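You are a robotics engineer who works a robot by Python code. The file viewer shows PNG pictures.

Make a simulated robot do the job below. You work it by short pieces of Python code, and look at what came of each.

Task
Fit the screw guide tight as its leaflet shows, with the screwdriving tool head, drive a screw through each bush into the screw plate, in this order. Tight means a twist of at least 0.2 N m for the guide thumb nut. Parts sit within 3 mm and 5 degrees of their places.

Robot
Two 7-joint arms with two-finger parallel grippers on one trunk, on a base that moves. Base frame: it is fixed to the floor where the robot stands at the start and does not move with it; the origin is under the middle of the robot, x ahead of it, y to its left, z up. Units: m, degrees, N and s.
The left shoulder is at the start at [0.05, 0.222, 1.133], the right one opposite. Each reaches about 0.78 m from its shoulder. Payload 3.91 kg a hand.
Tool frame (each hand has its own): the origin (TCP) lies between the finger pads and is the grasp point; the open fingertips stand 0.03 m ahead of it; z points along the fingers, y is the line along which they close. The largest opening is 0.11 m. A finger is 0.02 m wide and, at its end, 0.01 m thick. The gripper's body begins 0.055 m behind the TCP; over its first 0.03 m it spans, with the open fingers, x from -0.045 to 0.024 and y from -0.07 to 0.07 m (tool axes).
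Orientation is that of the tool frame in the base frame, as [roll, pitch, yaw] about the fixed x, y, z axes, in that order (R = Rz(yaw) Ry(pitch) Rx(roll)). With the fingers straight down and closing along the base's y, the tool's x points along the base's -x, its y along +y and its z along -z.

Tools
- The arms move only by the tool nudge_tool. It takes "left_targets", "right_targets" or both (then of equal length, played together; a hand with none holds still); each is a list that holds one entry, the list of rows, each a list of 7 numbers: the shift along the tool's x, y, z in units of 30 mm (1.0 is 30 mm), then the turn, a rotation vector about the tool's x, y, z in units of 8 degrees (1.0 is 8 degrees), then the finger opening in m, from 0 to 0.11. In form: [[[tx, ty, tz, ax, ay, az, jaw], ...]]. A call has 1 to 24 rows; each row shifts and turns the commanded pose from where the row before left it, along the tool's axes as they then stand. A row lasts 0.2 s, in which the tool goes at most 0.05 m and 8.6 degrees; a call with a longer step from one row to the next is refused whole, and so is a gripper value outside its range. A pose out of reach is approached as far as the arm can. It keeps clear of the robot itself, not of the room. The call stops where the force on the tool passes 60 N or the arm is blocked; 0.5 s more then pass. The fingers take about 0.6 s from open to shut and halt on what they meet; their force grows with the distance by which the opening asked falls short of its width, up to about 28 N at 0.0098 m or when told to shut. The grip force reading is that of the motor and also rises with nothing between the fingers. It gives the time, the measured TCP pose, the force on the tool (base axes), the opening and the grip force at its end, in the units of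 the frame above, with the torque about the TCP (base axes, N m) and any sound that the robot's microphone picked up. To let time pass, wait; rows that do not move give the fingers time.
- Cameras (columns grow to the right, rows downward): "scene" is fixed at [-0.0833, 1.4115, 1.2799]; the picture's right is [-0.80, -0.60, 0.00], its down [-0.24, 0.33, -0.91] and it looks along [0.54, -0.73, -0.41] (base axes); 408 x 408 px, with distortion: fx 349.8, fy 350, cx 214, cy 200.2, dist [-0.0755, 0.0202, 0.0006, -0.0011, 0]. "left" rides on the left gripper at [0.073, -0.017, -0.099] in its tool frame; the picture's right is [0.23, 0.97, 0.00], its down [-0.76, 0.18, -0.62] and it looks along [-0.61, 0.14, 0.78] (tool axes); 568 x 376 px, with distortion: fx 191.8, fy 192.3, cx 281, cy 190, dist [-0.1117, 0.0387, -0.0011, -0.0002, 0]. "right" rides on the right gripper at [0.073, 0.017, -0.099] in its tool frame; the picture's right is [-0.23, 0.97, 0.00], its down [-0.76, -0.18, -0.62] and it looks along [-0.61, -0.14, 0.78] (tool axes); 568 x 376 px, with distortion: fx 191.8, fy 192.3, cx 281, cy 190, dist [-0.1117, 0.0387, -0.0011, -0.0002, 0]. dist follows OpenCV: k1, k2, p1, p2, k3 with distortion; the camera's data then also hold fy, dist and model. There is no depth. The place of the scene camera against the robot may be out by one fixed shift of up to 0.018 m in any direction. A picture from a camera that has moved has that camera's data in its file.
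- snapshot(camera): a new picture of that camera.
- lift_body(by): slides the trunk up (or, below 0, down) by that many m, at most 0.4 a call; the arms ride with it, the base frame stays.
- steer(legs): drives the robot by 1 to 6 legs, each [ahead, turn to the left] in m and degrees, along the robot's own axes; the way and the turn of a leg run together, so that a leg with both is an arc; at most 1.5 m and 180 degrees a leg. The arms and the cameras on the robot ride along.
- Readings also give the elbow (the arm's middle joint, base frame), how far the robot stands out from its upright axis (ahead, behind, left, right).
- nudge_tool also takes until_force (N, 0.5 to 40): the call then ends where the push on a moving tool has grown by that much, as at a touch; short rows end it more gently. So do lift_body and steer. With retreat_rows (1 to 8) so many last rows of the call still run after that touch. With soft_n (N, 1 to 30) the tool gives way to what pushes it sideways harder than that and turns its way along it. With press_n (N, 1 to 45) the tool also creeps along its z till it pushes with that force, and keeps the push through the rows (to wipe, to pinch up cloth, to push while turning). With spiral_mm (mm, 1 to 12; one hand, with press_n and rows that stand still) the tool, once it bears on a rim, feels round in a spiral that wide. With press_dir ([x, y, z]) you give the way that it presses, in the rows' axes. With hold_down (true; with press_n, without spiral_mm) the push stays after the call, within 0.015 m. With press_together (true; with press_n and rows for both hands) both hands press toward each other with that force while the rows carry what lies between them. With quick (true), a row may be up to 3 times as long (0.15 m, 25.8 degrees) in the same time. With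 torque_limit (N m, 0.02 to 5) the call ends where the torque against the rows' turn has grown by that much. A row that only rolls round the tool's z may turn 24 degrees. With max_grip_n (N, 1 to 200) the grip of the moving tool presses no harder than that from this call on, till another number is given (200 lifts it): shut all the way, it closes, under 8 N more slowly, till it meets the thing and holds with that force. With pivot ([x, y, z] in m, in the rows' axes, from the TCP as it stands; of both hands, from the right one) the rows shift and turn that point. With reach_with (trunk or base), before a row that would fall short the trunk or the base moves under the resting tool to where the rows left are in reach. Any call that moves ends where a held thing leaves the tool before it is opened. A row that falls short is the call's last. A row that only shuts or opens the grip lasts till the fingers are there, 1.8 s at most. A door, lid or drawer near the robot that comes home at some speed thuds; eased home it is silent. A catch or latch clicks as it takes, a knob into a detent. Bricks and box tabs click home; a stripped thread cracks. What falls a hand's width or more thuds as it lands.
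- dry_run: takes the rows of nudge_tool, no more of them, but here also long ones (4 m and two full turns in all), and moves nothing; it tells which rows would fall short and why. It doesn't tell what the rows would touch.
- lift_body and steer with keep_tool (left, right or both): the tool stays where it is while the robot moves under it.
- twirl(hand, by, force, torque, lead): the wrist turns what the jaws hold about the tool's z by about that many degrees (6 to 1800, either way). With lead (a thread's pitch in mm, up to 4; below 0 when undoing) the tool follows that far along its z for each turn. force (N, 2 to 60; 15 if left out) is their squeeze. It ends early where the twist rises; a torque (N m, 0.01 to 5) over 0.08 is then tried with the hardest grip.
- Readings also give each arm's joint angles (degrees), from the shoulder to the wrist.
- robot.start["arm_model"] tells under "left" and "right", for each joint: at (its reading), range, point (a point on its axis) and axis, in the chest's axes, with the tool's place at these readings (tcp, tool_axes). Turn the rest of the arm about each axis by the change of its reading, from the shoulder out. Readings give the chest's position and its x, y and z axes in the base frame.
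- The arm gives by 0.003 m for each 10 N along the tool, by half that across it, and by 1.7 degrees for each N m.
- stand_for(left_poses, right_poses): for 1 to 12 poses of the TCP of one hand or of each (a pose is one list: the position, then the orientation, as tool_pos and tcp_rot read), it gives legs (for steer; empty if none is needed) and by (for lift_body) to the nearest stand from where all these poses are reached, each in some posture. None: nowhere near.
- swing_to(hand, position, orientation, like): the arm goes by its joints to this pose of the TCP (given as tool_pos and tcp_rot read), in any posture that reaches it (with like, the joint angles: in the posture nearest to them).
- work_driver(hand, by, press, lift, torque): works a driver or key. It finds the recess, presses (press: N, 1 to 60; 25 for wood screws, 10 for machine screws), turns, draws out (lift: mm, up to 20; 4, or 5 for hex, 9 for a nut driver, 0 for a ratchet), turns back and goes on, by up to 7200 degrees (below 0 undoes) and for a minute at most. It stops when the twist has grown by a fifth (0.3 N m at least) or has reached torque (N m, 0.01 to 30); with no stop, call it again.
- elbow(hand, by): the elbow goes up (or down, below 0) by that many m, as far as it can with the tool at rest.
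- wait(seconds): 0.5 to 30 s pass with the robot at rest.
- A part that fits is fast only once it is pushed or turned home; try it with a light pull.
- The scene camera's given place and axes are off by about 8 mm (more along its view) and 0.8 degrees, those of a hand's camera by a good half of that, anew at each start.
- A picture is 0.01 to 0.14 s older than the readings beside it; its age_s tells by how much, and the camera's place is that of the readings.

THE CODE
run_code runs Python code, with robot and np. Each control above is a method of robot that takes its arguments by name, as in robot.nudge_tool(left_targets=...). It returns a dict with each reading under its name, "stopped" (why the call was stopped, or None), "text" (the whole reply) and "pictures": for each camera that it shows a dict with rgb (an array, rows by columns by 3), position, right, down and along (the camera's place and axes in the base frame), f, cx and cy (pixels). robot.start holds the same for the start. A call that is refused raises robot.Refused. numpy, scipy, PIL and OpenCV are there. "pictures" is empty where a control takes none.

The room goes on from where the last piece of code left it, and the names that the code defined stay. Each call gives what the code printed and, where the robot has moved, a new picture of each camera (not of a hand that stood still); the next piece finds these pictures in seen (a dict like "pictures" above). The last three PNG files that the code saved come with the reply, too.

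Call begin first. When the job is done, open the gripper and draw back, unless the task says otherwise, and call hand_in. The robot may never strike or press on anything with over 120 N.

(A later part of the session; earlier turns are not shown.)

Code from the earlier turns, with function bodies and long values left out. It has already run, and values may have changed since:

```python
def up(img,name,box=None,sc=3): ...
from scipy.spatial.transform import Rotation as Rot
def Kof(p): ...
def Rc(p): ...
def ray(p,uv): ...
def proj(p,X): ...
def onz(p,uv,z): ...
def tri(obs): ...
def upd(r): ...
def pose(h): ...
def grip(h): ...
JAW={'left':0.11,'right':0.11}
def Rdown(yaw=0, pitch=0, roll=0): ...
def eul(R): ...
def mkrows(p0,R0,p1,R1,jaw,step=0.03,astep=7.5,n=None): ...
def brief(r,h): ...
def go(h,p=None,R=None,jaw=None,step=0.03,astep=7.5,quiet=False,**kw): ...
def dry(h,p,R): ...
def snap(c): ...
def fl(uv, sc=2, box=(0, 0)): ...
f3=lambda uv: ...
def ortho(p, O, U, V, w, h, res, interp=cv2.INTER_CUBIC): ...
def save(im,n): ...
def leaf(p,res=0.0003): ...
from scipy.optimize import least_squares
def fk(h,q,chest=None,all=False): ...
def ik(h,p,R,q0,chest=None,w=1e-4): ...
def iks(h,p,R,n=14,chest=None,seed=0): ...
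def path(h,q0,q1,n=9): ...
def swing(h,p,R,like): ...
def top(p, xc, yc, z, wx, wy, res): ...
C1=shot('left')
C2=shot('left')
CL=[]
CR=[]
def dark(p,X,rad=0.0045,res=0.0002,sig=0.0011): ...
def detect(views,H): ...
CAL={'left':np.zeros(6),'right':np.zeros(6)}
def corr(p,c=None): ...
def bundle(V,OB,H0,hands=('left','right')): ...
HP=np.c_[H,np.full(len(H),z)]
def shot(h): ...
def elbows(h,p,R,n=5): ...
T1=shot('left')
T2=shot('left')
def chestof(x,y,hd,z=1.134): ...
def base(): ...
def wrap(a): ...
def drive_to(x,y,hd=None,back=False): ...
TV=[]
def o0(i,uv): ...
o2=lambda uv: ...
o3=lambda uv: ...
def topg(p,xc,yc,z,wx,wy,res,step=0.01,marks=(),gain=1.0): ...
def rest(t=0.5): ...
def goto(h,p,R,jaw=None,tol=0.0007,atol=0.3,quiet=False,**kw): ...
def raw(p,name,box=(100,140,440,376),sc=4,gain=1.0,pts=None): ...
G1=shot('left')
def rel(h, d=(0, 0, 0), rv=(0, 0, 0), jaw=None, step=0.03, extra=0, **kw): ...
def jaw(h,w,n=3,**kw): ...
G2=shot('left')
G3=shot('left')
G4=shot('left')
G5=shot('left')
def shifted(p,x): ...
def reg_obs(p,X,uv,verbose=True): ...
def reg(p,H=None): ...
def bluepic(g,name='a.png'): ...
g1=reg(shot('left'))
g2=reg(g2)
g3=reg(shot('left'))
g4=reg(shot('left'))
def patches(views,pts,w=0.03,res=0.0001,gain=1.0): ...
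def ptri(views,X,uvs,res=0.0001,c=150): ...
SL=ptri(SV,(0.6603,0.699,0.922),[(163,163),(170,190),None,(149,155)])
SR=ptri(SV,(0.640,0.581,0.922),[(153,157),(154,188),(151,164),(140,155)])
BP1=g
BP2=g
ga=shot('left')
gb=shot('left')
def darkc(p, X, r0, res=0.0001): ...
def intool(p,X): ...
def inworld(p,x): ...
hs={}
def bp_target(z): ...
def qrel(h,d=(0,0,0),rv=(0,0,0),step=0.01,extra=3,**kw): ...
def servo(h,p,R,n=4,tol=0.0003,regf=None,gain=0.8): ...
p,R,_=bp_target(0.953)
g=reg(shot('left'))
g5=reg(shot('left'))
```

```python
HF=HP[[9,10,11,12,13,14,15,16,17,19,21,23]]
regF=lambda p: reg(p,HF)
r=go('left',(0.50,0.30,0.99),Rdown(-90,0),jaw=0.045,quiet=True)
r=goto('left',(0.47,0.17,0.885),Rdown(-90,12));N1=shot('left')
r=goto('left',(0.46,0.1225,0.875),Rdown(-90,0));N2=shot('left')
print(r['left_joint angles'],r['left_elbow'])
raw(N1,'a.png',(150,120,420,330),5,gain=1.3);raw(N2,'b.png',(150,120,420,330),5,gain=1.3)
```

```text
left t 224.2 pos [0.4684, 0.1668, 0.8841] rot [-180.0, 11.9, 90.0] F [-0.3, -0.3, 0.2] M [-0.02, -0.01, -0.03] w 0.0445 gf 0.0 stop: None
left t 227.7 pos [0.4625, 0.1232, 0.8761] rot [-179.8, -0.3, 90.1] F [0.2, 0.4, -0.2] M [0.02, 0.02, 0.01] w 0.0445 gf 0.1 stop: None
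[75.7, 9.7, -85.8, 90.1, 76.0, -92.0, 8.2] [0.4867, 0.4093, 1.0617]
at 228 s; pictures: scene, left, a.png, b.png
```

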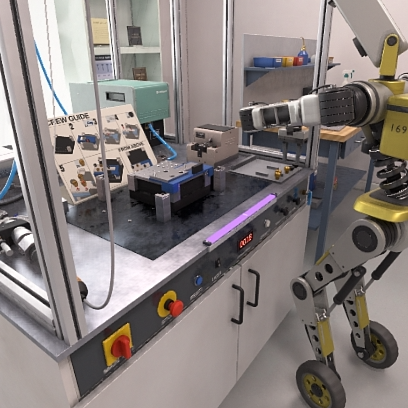

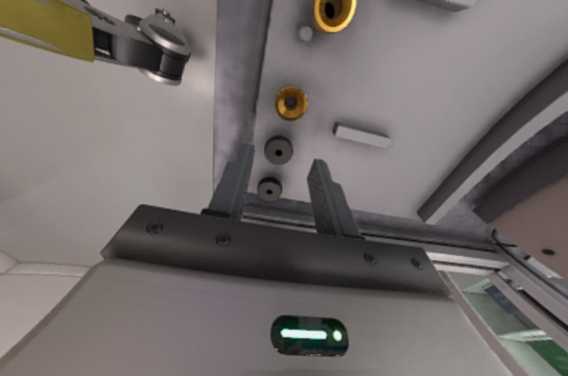

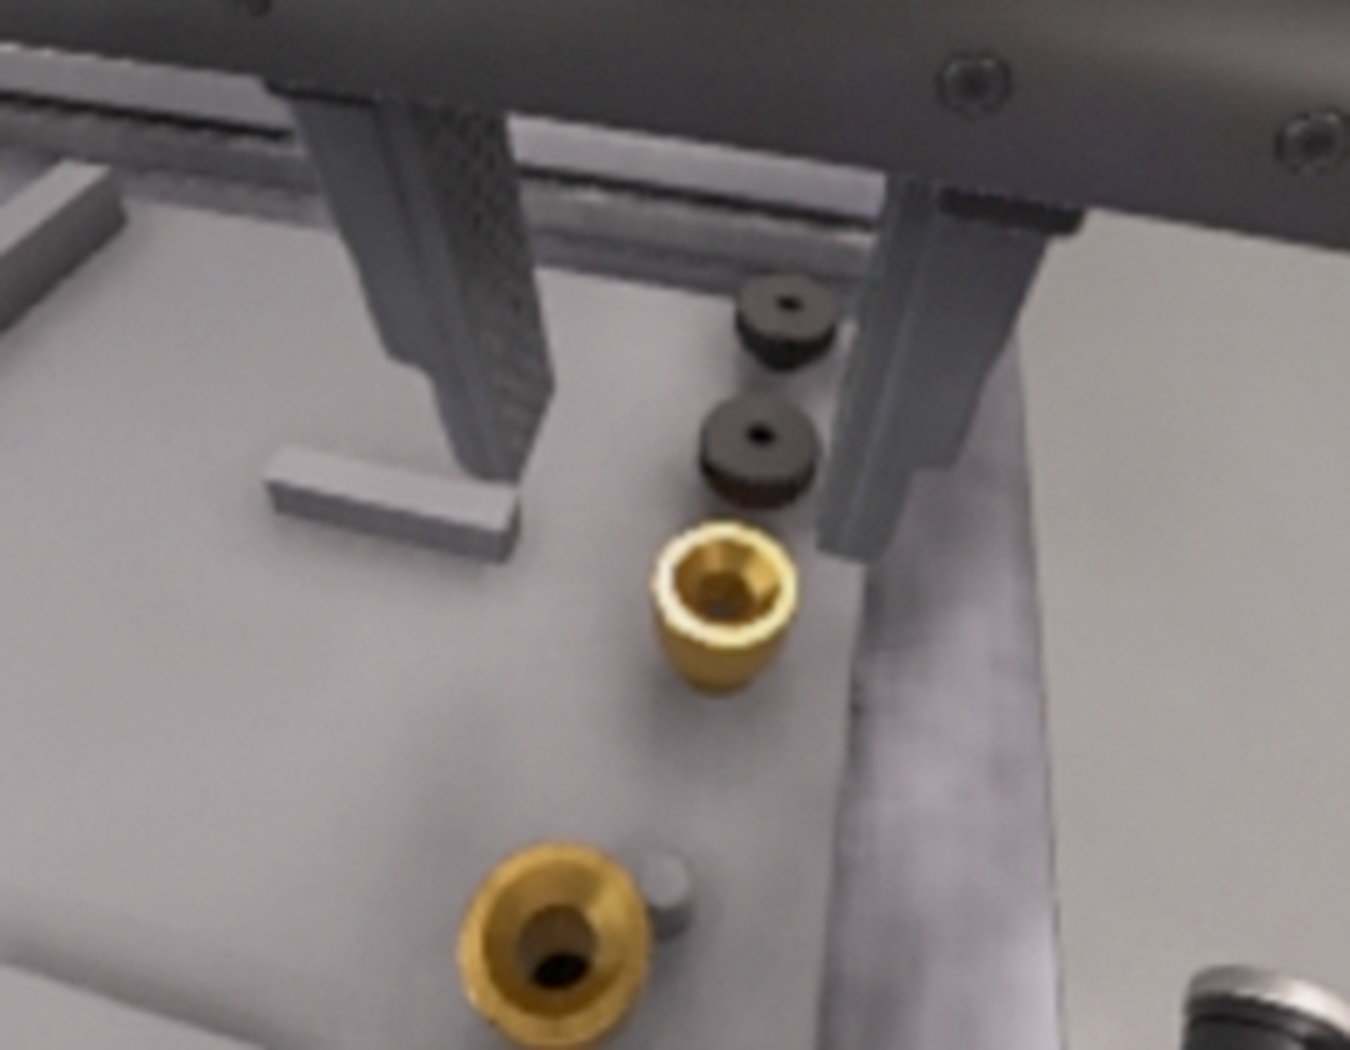

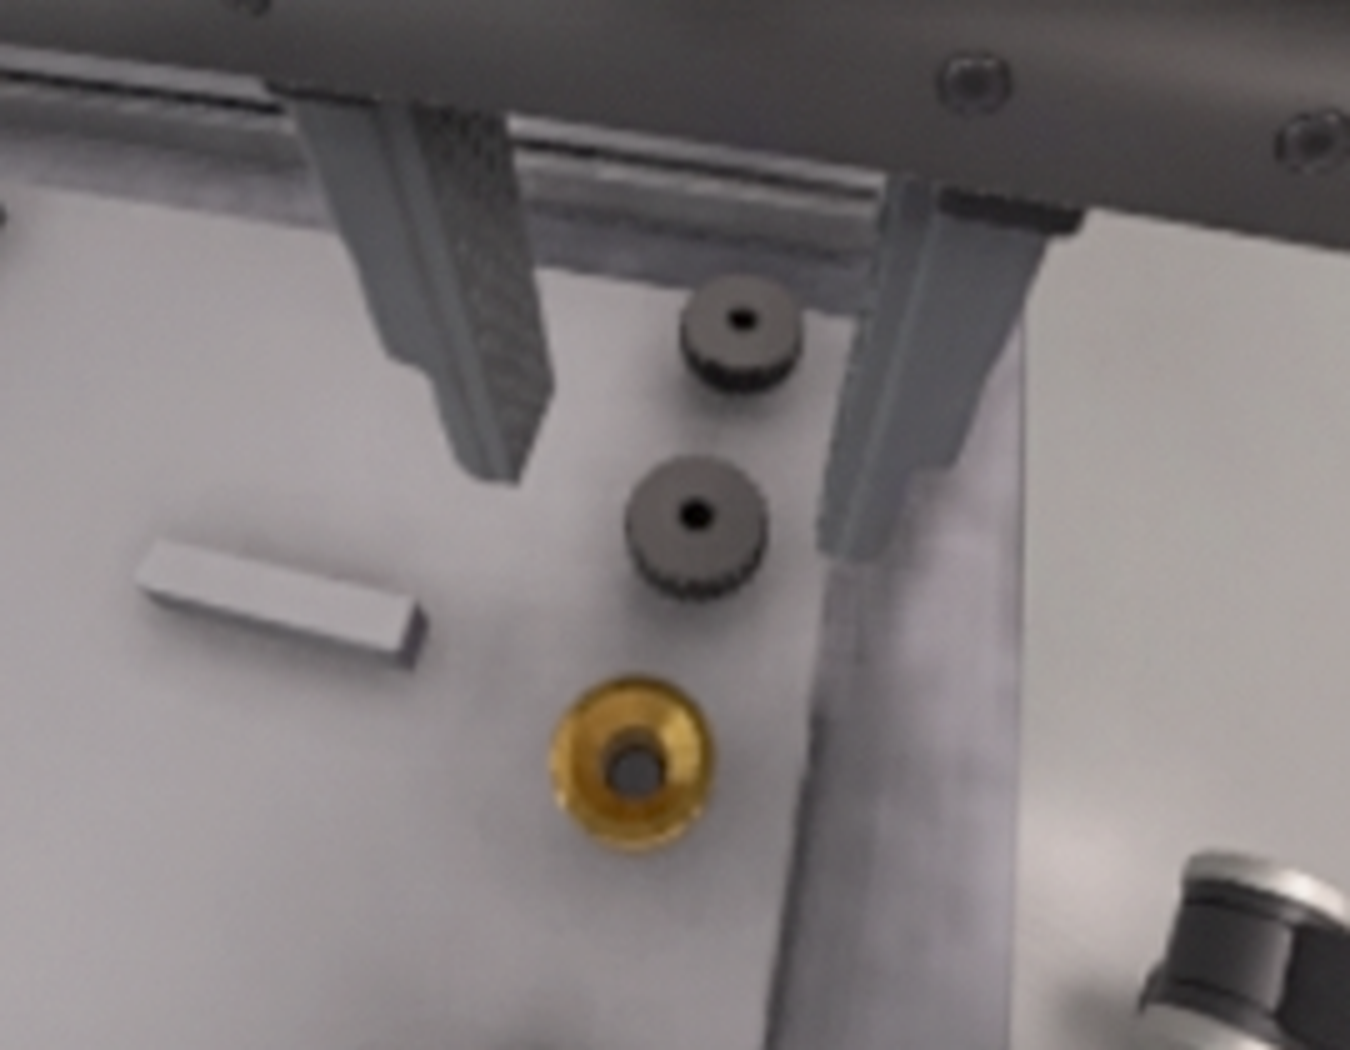

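```python
n_=lambda g,uv:(g,np.array(fl(uv,5,(150,120))))
print(tri([n_(N1,(761,434)),n_(N2,(697,514)),o0(1,(661,934)),o2((1006,192))]))
print(tri([n_(N1,(790,303)),n_(N2,(742,319)),o0(1,(813,932)),o2((1008,104))]))
print(tri([n_(N1,(761,434)),n_(N2,(697,514))]))
save(np.vstack([topg(g,0.46,0.07,zz,0.16,0.22,0.0003,gain=1.3) for g,zz in ((G1,0.80),(TV[1],0.80))]),'a.png')
save(patches([N1,N2,TV[1],BP1],[(0.4596,0.1225,0.823),(0.4602,0.0781,0.823)],w=0.04,res=0.00012),'b.png')
```

```text
(array([0.4593, 0.1219, 0.8246]), [array([0.3, 0.3]), array([ 0.4, -0.7]), array([-0.4, -0.8]), array([-0.1,  0. ])])
(array([0.4598, 0.0775, 0.8251]), [array([0.5, 0.3]), array([ 0.2, -0.6]), array([-0.4, -0.9]), array([-0.1,  0.1])])
(array([0.4592, 0.1201, 0.8224]), [array([0.1, 0.1]), array([-0.2, -0.1])])
at 228 s; pictures: a.png, b.png
```

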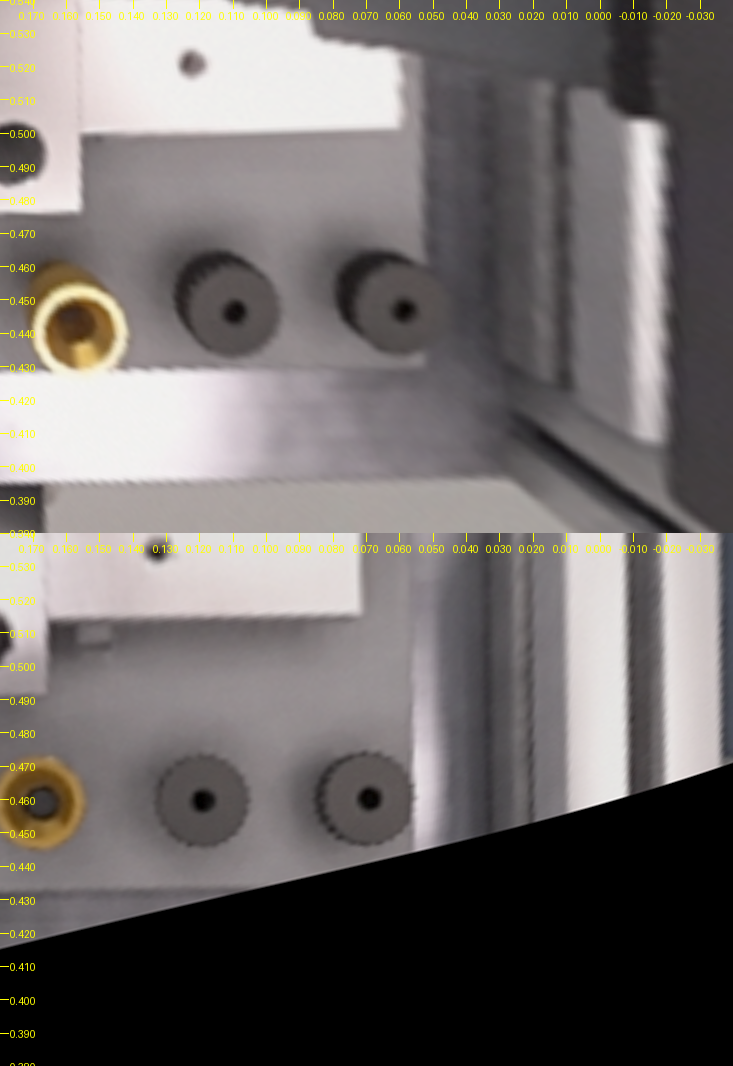

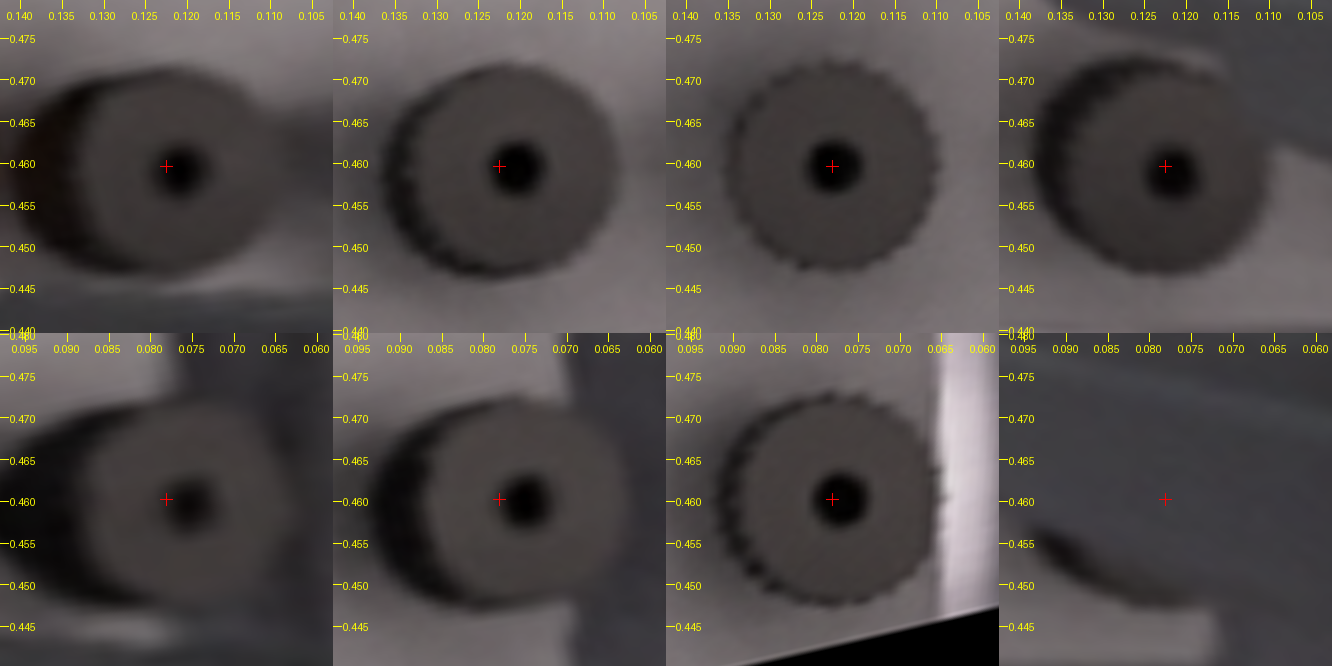

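```python
R90=Rdown(-90)
r=rel('left',(-0.002,-0.0015,-0.012),jaw=0.008,extra=4)
r=rel('left',(0,0,-0.016),step=0.001,until_force=2.0)
rest();g=shot('left');NT=g
zt=g['tp'][2]-0.03;print(zt)
save(topg(g,0.46,0.122,zt,0.05,0.06,0.00006,step=0.005,marks=[g['tp']],gain=1.5),'a.png')
```

```text
left t 228.7 pos [0.4595, 0.1232, 0.8649] rot [-179.8, -0.3, 90.1] F [0.7, 0.7, 0.0] M [0.04, -0.02, 0.0] w 0.0071 gf 0.0 stop: None
    left joints allow a turn about the tool's z of: [180.0, -170.0]
left t 231.9 pos [0.4596, 0.1213, 0.8536] rot [-179.8, -0.3, 90.1] F [0.6, -1.0, 1.0] M [-0.02, -0.01, -0.03] w 0.0071 gf 0.0 stop: stopped in row 14 (left hand): the force on the tool changed by as much as was asked; the commanded pose now lies on the row's line, as far along as the tool got
    left joints allow a turn about the tool's z of: [180.0, -180.0] | stopped in row 14 (left hand): the force on the tool changed by as much as was asked; the commanded pose now lies on the row's line, as far along as the tool got
0.8237
at 232 s; pictures: scene, left, a.png
```

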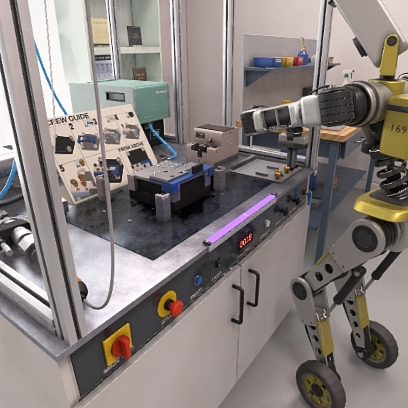

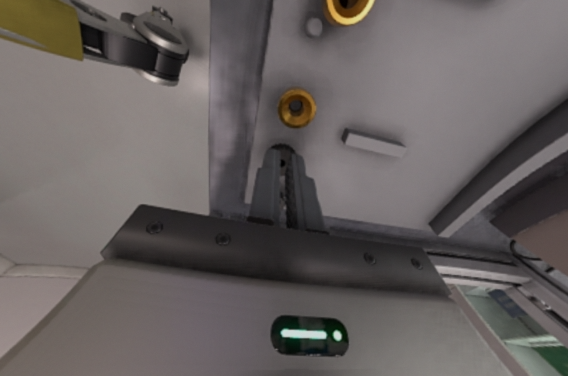

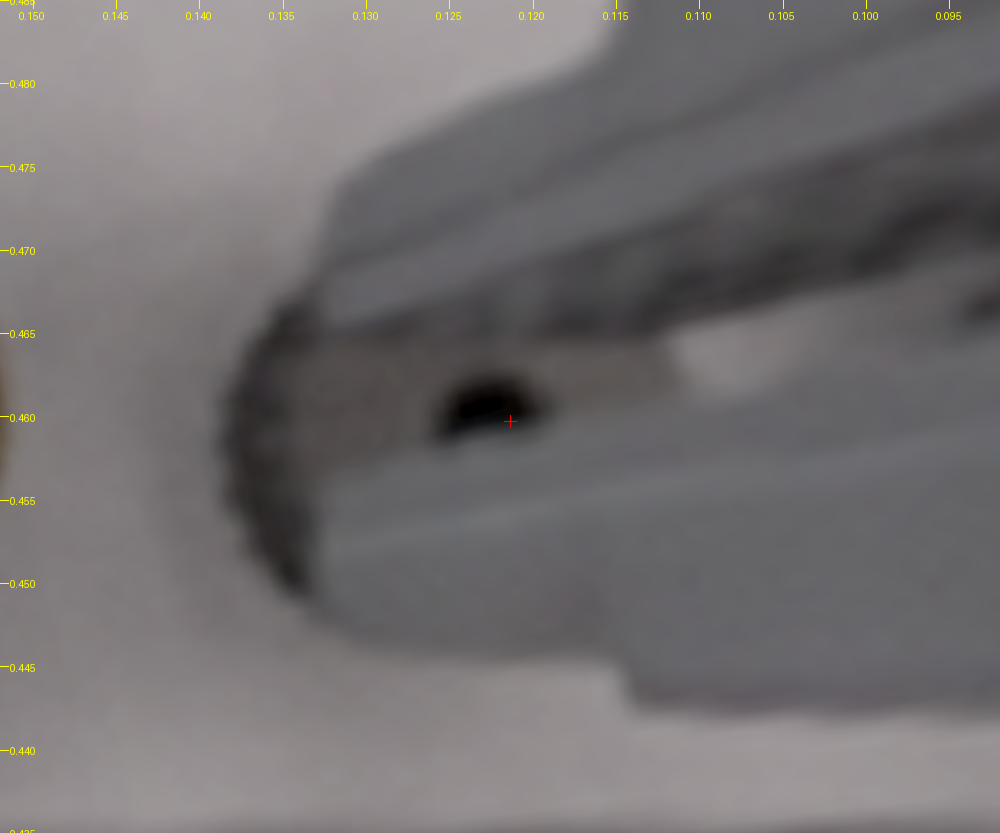

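```python
for nm,g in [('NT',NT),('BP2',BP2),('ga',ga),('gb',gb),('N1',N1),('N2',N2),('G3',G3),('TV0',TV[0]),('TV1',TV[1])]+[('CL',c) for c in CL]+[('CR',c) for c in CR[:3]]:
    p=g.get('raw',g);M=p['tR'].T@Rc(p)
    print(nm,(p['tR'].T@(p['position']-p['tp']))*1000,Rot.from_matrix(M).as_rotvec(degrees=True))
r=robot.snapshot(camera='left');print(r['text'],r.keys())
```

```text
NT [ 74.449  -16.9169 -99.0531] [-32.6221 -25.7064  73.9008]
BP2 [  72.4911  -18.9442 -100.7808] [-32.4519 -25.7822  73.7604]
ga [ 73.8973 -16.9689 -99.9785] [-32.506  -25.7692  73.8322]
gb [ 72.5495 -17.9128 -99.6413] [-32.3631 -25.9124  73.9151]
N1 [ 74.3449 -16.6    -99.6723] [-32.3939 -25.8887  73.6585]
N2 [ 74.153  -18.0188 -99.4508] [-32.5582 -25.7403  73.8561]
G3 [  74.9034  -18.2746 -100.8377] [-32.5329 -25.799   73.8504]
TV0 [ 71.8579 -17.7473 -99.0947] [-32.5063 -25.6033  73.8418]
TV1 [ 73.5537 -15.5447 -99.3015] [-32.4731 -25.7118  73.8794]
CL [ 75.0331 -16.8013 -98.4198] [-32.6432 -25.8376  73.8216]
CL [ 73.9236 -17.9599 -98.3884] [-32.5142 -25.8047  73.6698]
CL [ 73.9837 -15.9971 -99.371 ] [-32.4109 -25.7788  73.8405]
CL [ 72.7723 -18.447  -98.6883] [-32.6339 -25.8722  73.6892]
CL [ 73.7396 -16.5569 -99.0096] [-32.35   -25.8429  73.6171]
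CR [ 75.3157  16.4342 -98.4402] [-27.3546 -34.6697  98.6319]
CR [  73.8473   15.4573 -100.7085] [-27.4111 -34.5653  98.6062]
CR [ 73.0375  17.0172 -99.9002] [-27.4074 -34.4903  98.7047]
taken dict_keys(['stopped', 'text', 'taken', 'pictures'])
at 232 s; pictures: none, as the robot has not moved
```

```python
def base_raw(g):
    while 'raw' in g: g=g['raw']
    return g
allL=[base_raw(g) for g in [NT,BP2,BP1,ga,gb,N1,N2,G1,G2,G3,G4,G5,C1,C2,T1,T2,g1,g2,g3,g4,g5]+TV+CL]
allR=[base_raw(g) for g in CR]
def meanmount(L):
    t=np.array([p['tR'].T@(p['position']-p['tp']) for p in L]);Rm=Rot.from_matrix([p['tR'].T@Rc(p) for p in L]).mean()
    print(t.mean(0)*1000,t.std(0)*1000);return t.mean(0),Rm.as_matrix()
MT={'left':meanmount(allL),'right':meanmount(allR)}
def corr(p,c=None):
    p=base_raw(p);h=p['hand']
    if c is None: c=CAL[h]
    t,M=MT[h];R2=Rc(p)@M.T
    R=p['tR']@Rot.from_rotvec(0.5*Rot.from_matrix(p['tR'].T@R2).as_rotvec()).as_matrix()
    tp=0.5*(p['tp']+p['position']-R@t)
    q=dict(p);q['raw']=p;q['tp']=tp;q['tR']=R
    q['position']=tp+R@(t+c[:3]);q['right'],q['down'],q['along']=(R@Rot.from_rotvec(c[3:]).as_matrix()@M).T
    return q
V=[corr(g) for g in CL+CR+[C1,C2,G5,g1,g2,g3,g4]]
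OB=detect(V,HP)
def bundle2(V,OB,H0):
    nv=len(V)
    def un(x): return {'left':x[:6],'right':x[6:12]},x[12],x[13:13+2*len(H0)].reshape(-1,2),x[13+2*len(H0):].reshape(nv,6)
    by={i:[(j,uv) for ii,j,uv in OB if ii==i] for i in range(nv)}
    def f(x):
        c,z,H,d=un(x);out=[];H3=np.c_[H,np.full(len(H),z)]
        for i,p in enumerate(V):
            if not by[i]: continue
            q=shifted(corr(p,c[p['hand']]),d[i]);js=[j for j,_ in by[i]]
            out.append(((np.atleast_2d(proj(q,H3[js]))-np.array([uv for _,uv in by[i]]))/0.2).ravel())
        out.append(x[[0,1,2,6,7,8]]/0.003);out.append(x[[3,4,5,9,10,11]]/0.006)
        out.append((d[:,:3]/0.0005).ravel());out.append((d[:,3:]/0.001).ravel());out.append((H-H0[:,:2]).ravel()/0.02)
        return np.concatenate(out)
    x0=np.r_[CAL['left'],CAL['right'],H0[0,2],H0[:,:2].ravel(),np.zeros(6*nv)]
    o=least_squares(f,x0,loss='soft_l1',x_scale=0.001,max_nfev=8)
    cov=np.linalg.inv(o.jac.T@o.jac);print('sd',np.sqrt(np.diag(cov))[:15]*1000)
    return un(o.x),o
(c,z,H,d),o=bundle2(V,OB,HP)
print(c,z);print((H-HP[:,:2]).mean(0)*1000,H[[0,2,7,15]]);print(d.std(0)*1000);print(np.std(o.fun[:2*len(OB)])*0.2)
```

```text
[ 73.63   -17.1367 -99.2449] [0.8919 0.9013 0.8519]
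[ 73.4446  16.2403 -99.8169] [1.0721 0.7585 0.7824]
17 13 14 17 23 22 20 21 17 20 2 5 8 2 11 16 15 19 17 21 sd [0.3777 0.3971 0.8417 1.4148 1.3187 1.9287 0.4563 0.4858 0.8902 1.8361 1.7315 1.9644 1.031  0.2678 0.2778]
{'left': array([ 0.0011, -0.0009, -0.0008, -0.0004,  0.0004, -0.0021]), 'right': array([-0.0023,  0.0013, -0.0005,  0.001 , -0.0009,  0.0022])} 0.8878903161449065
[ 0.1041 -0.0613] [[0.6157 0.6712]
 [0.6163 0.6272]
 [0.6621 0.6497]
 [0.7623 0.6733]]
[0.4579 0.4663 0.3237 0.039  0.0716 0.0627]
0.16630349907337666
at 232 s; pictures: none, as the robot has not moved
```

```python
CAL['left']=c['left'].copy();CAL['right']=c['right'].copy();HP=np.c_[H,np.full(len(H),z)];HF=HP[[9,10,11,12,13,14,15,16,17,19,21,23]]
SL[2]+=0.0005;SR[2]+=0.0005
def nuthole(g,X):
    Y,rr=darkc(g,X,0.003);return Y
r=qrel('left',(0,0,0.005));JAW['left']=0.04
r=jaw('left',0.04,3)
g=shot('left');Y=nuthole(g,(0.4596,0.1225,0.8237));print(Y,g['tp'],intool(g,Y)*1000)
e=Y-inworld(g,(0.0004,0,intool(g,Y)[2]))
r=qrel('left',(e[0],e[1],-0.0147),step=0.003)
g=shot('left');Y=nuthole(g,(0.4596,0.1225,0.8237));print(Y,g['tp'],intool(g,Y)*1000)
raw(g,'a.png',(230,150,340,250),9,gain=1.5)
```

```text
left t 234.3 pos [0.4588, 0.1209, 0.8584] rot [-179.8, -0.3, 90.1] F [0.7, -0.3, 0.0] M [0.02, 0.0, 0.02] w 0.04 gf 0.2 stop: None
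    left joints allow a turn about the tool's z of: [180.0, -180.0]
[0.4592 0.1207 0.8237] [0.46   0.1205 0.8589] [ 0.0433 -0.6975 35.198 ]
[0.4596 0.1212 0.8237] [0.4594 0.1208 0.8449] [ 0.2191  0.238  21.1753]
at 236 s; pictures: scene, left, a.png
```

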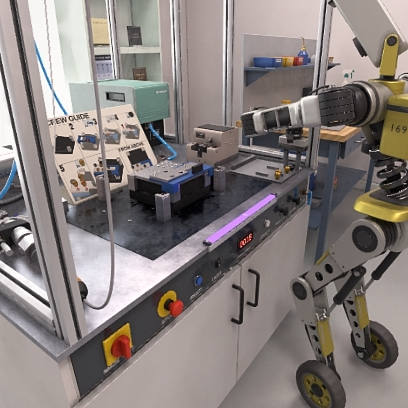

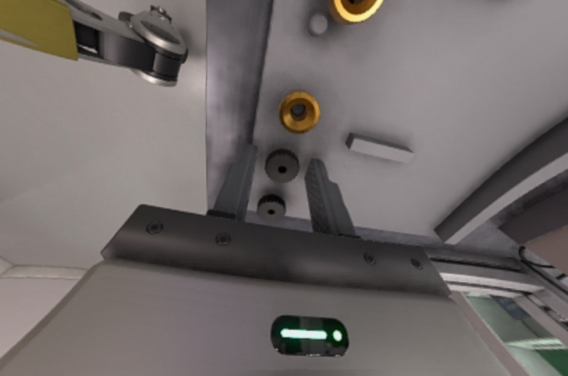

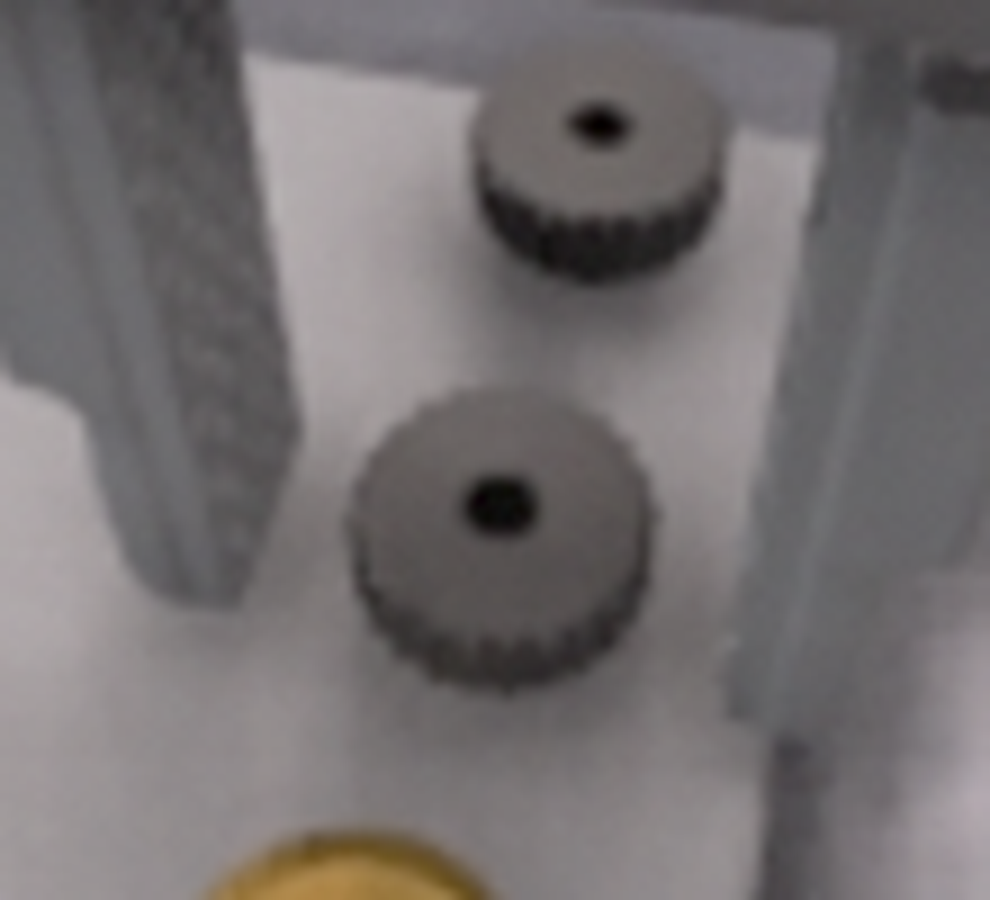

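```python
r=jaw('left',0.0,4)
g=shot('left');Y=nuthole(g,(0.4596,0.1212,0.8237));NH=intool(g,Y);print(NH*1000)
r=qrel('left',(0,0,0.03),step=0.005)
g=shot('left');print(intool(g,nuthole(g,inworld(g,NH)))*1000)
r=go('left',(0.48,0.18,0.99),R90,quiet=True,step=0.02)
r=go('left',(SR[0],SR[1],0.99),R90,quiet=True,step=0.025)
r=go('left',(SR[0],SR[1],0.968),R90,step=0.01);rest()
tgt=np.r_[(SR-R90@NH)[:2],0.964]
g=servo('left',tgt,R90,regf=regF,n=3,tol=0.0004)
print(intool(g,nuthole(g,inworld(g,NH)))*1000)
raw(g,'a.png',(130,150,380,350),5,gain=1.2,pts=[SR,SL])
```

```text
left t 237.2 pos [0.4595, 0.1202, 0.8454] rot [-179.8, -0.3, 90.1] F [-0.8, -0.8, 1.7] M [-0.03, 0.01, 0.02] w 0.0248 gf 28.1 stop: None
    left joints allow a turn about the tool's z of: [180.0, -180.0]
[ 0.1627  0.3219 21.1746]
[ 0.0507  0.2384 21.1743]
left t 246.4 pos [0.6409, 0.5775, 0.9663] rot [-179.8, -0.2, 89.6] F [-1.1, -0.2, 0.1] M [-0.02, -0.01, 0.01] w 0.0248 gf 28.6 stop: None
    left joints allow a turn about the tool's z of: [110.0, -230.0]
reg n 11 shift mm [-1.3282 -0.0166  0.7328] deg [ 0.0414 -0.0014  0.022 ] rms px 0.1
  err mm [-0.5434  2.1213 -3.5416] deg [-0.179 -0.207  0.352]
reg n 12 shift mm [-0.4559 -0.6408  0.0963] deg [0.0241 0.0077 0.0227] rms px 0.13
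  err mm [0.5114 0.8006 1.0524] deg [-0.1775 -0.1951 -0.2016]
reg n 10 shift mm [-0.6581 -0.4233  0.6795] deg [ 0.035  -0.0135  0.0368] rms px 0.09
  err mm [-0.5578 -0.4437  0.2682] deg [0.2041 0.1517 0.3449]
reg n 11 shift mm [-1.2128 -0.5305  0.0837] deg [0.0492 0.0161 0.0332] rms px 0.11
  err mm [-0.6851 -0.3158 -0.0179] deg [-0.1534 -0.1935 -0.2039]
[ 0.2259  0.5234 21.1741]
at 250 s; pictures: scene, left, a.png
```

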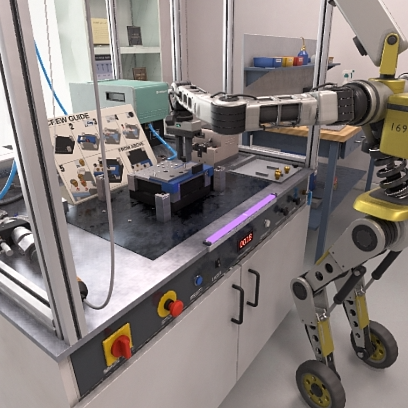

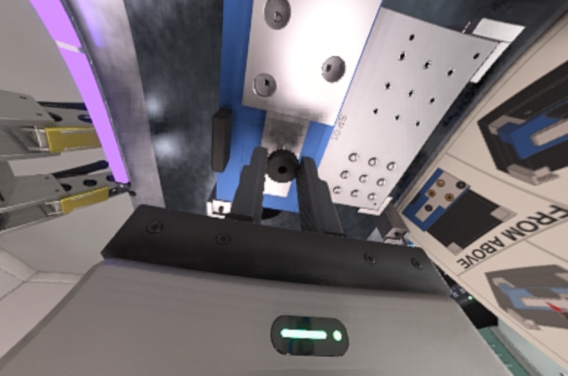

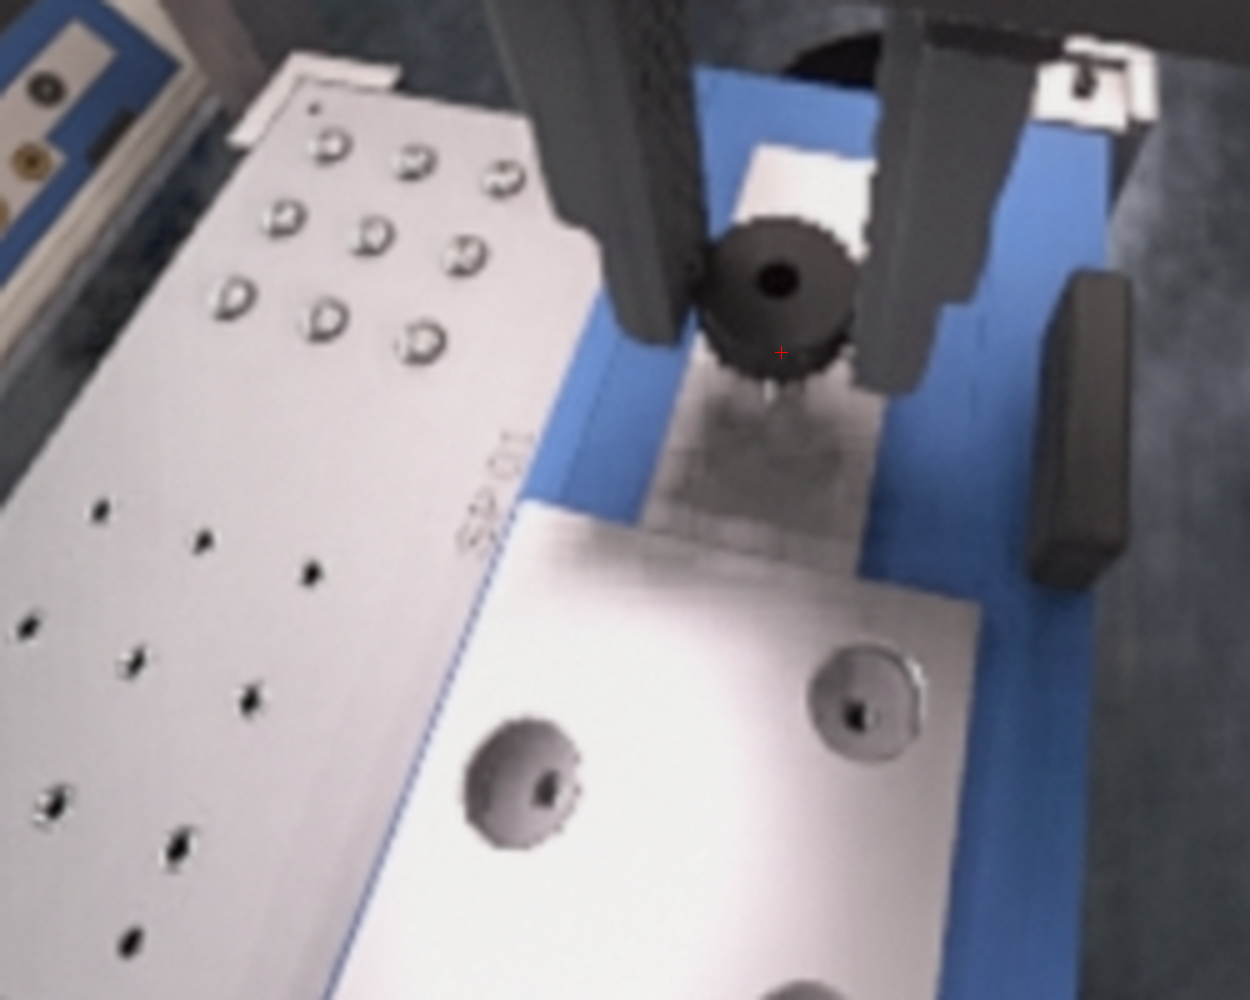

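```python
def servo_pt(h,xt,target,n=3,tol=0.0004,regf=None,gain=0.9):
    for i in range(n+1):
        g=(regf or regF)(shot(h));e=np.array(target)[:2]-inworld(g,xt)[:2]
        print('  err mm',e*1000,'z',inworld(g,xt)[2].round(4))
        if np.linalg.norm(e)<tol or i==n: return g
        qrel(h,np.r_[e*gain,0])
NB=NH+np.array([0,0.0001,0.017])
g=servo_pt('left',NB,SR)
r=rel('left',(0,0,-0.016),step=0.001,until_force=3)
rest();g=regF(shot('left'));print(g['tp'],inworld(g,NB)-SR)
raw(g,'a.png',(230,150,340,250),9,gain=1.3)
```

```text
reg n 11 shift mm [-1.2085 -0.5238  0.0766] deg [0.049  0.0166 0.0325] rms px 0.11
  err mm [-0.6594 -0.4258] z 0.9258
reg n 12 shift mm [-1.2219 -0.3124 -0.0415] deg [0.0423 0.0187 0.0078] rms px 0.15
  err mm [0.0423 0.2679] z 0.9255
left t 254.4 pos [0.6403, 0.5819, 0.9492] rot [-179.8, -0.1, 90.1] F [-0.8, -0.5, -0.2] M [-0.02, 0.02, 0.0] w 0.0248 gf 28.3 stop: stopped in row 17 (left hand): the force on the tool changed by as much as was asked; the commanded pose now lies on the row's line, as far along as the tool got
    left joints allow a turn about the tool's z of: [110.0, -230.0] | stopped in row 17 (left hand): the force on the tool changed by as much as was asked; the commanded pose now lies on the row's line, as far along as the tool got
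reg n 6 shift mm [-1.2371 -0.7687 -0.2364] deg [-0.0021  0.008   0.0645] rms px 0.11
[0.6399 0.5808 0.9489] [ 0.0003  0.0007 -0.0094]
at 255 s; pictures: scene, left, a.png
```

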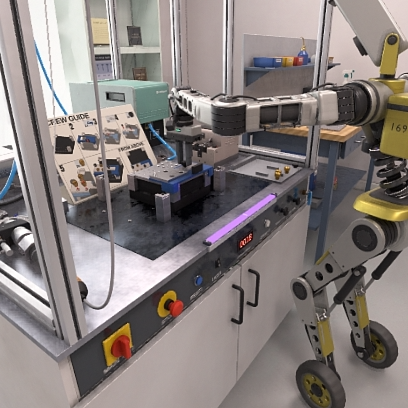

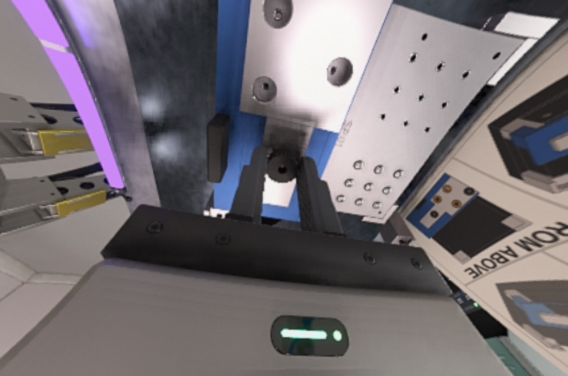

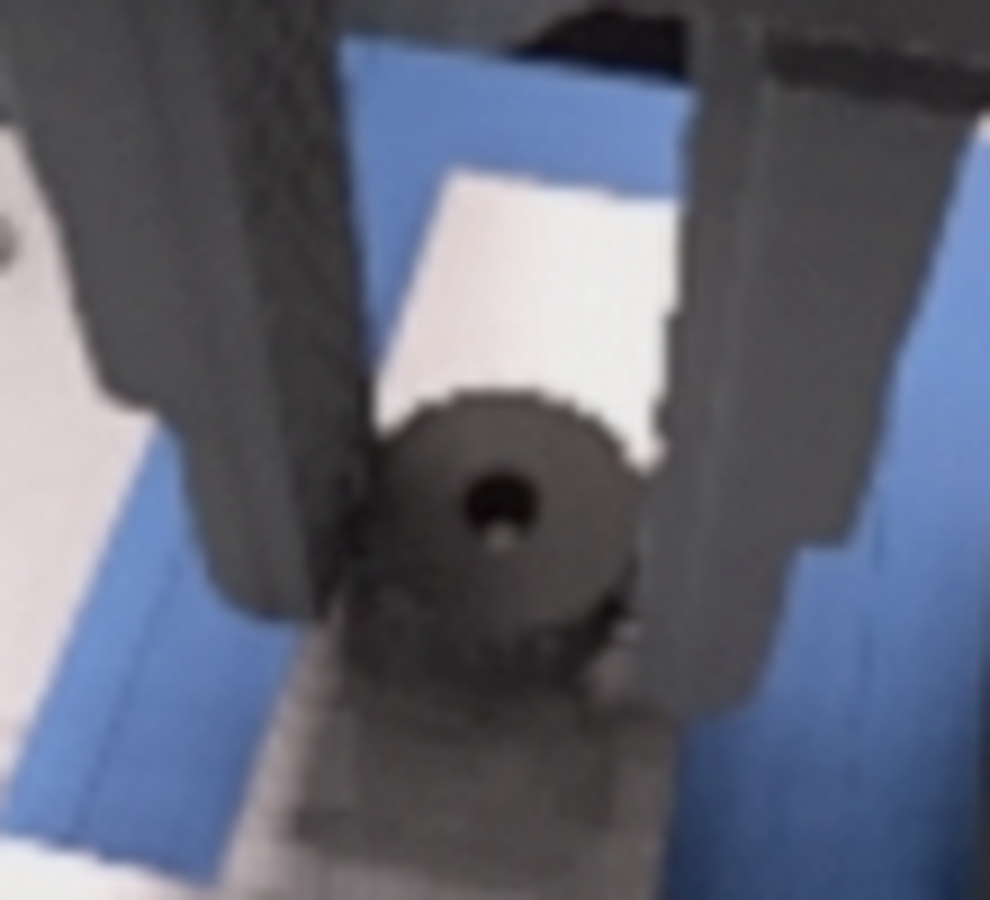

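```python
r=upd(robot.nudge_tool(left_targets=[[[0,0,0,0,0,0,0.0]]*3+[[0,0,0,0,0,1.0,0.0]]*11],press_n=4,torque_limit=0.2));brief(r,'left')
g=shot('left');print(g['tp'])
```

```text
left t 258.2 pos [0.6407, 0.5814, 0.949] rot [-179.9, 0.0, 2.3] F [-1.1, -3.0, 3.5] M [0.06, 0.1, -0.01] w 0.0248 gf 28.2 stop: None
    left joints allow a turn about the tool's z of: [20.0, -320.0]
[0.6406 0.5808 0.9491]
at 258 s; pictures: scene, left
```

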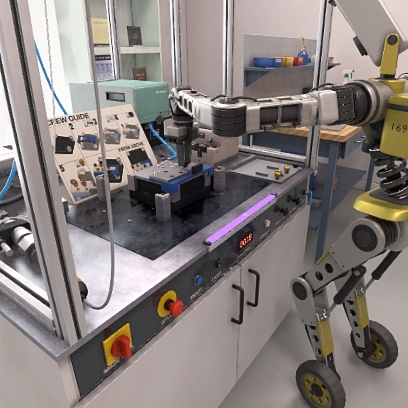

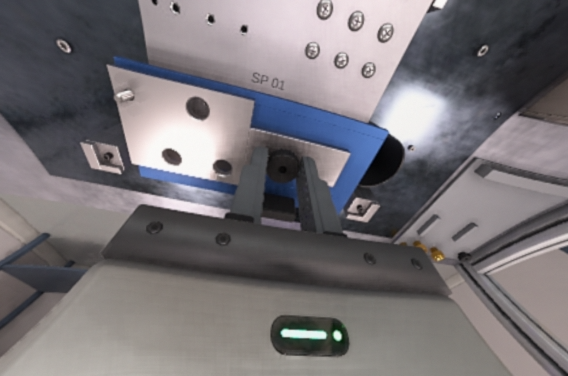

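```python
r=upd(robot.twirl(hand='left',by=720,force=15,torque=0.3,lead=0.8));brief(r,'left')
JAW['left']=round(r['left_grip_width'],4)
g=regF(shot('left'));print(g['tp'])
raw(g,'a.png',(200,130,380,280),6,gain=1.3)
```

```text
left t 301.7 pos [0.639, 0.582, 0.9474] rot [-179.8, 0.0, 1.8] F [-0.5, -0.1, 0.9] M [-0.01, 0.02, 0.02] w 0.0395 gf 0.0 stop: None
    fingers rolled: 720.0 | strokes: 5
reg n 1 shift mm [-0.0209 -0.3379 -0.0164] deg [-0.0023  0.0006 -0.0025] rms px 0.0
[0.6389 0.5809 0.9474]
at 302 s; pictures: scene, left, a.png
```

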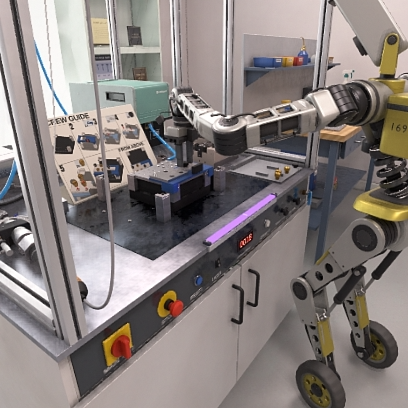

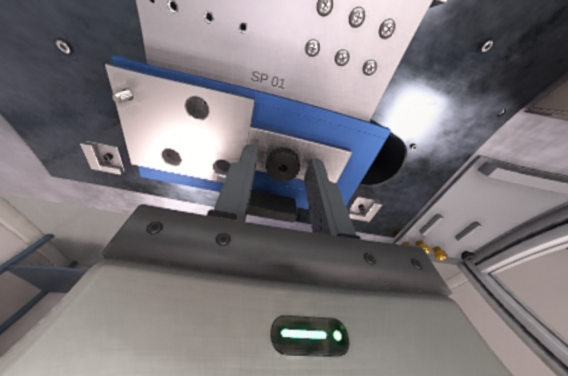

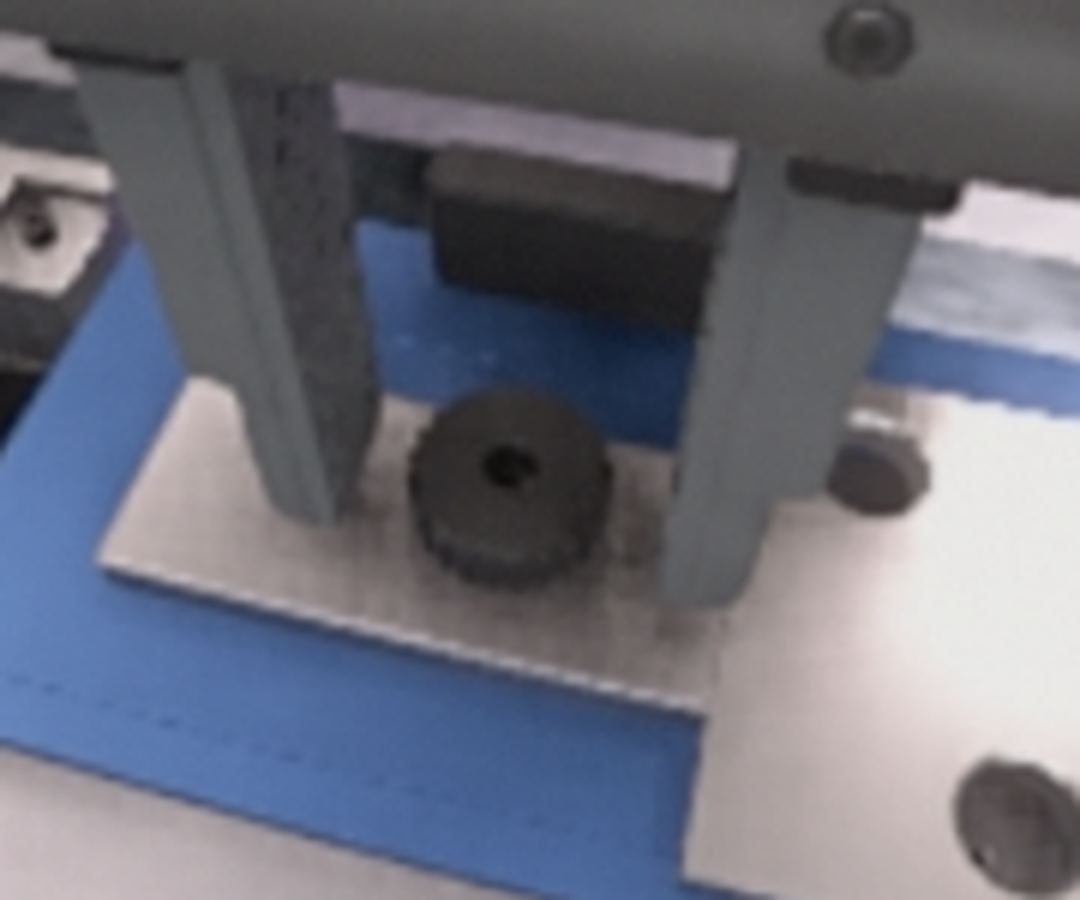

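```python
print(r['left_joint angles'],r['left_elbow'])
Y=nuthole(g,inworld(g,NH));print(intool(g,Y)*1000,Y)
r=upd(robot.twirl(hand='left',by=1080,force=15,torque=0.3,lead=0.8));brief(r,'left')
print(r['left_joint angles'],r['left_elbow'])
JAW['left']=round(r['left_grip_width'],4)
g=shot('left');Y=nuthole(g,inworld(g,NH));print(intool(g,Y)*1000,Y)
raw(g,'a.png',(200,130,380,280),6,gain=1.3)
```

```text
[50.4, 68.6, -37.2, 87.3, 75.3, -104.3, -149.2] [0.3887, 0.702, 1.0732]
[ 1.6016  0.597  21.1722] [0.6405 0.5804 0.9262]
left t 377.2 pos [0.6419, 0.5805, 0.9454] rot [-179.5, -0.2, 98.6] F [0.2, 0.0, 0.5] M [0.02, -0.01, 0.03] w 0.0396 gf 0.0 stop: it turns too hard, or the strokes slip, at about 0.24 N m
    fingers rolled: 965.0 | strokes: 8 | stopped: it turns too hard, or the strokes slip, at about 0.24 N m
[43.3, 63.1, -24.4, 86.6, 68.3, -110.2, -54.5] [0.3921, 0.6864, 1.043]
[-0.7686  0.6955 21.1678] [0.6414 0.5797 0.9233]
at 377 s; pictures: scene, left, a.png
```

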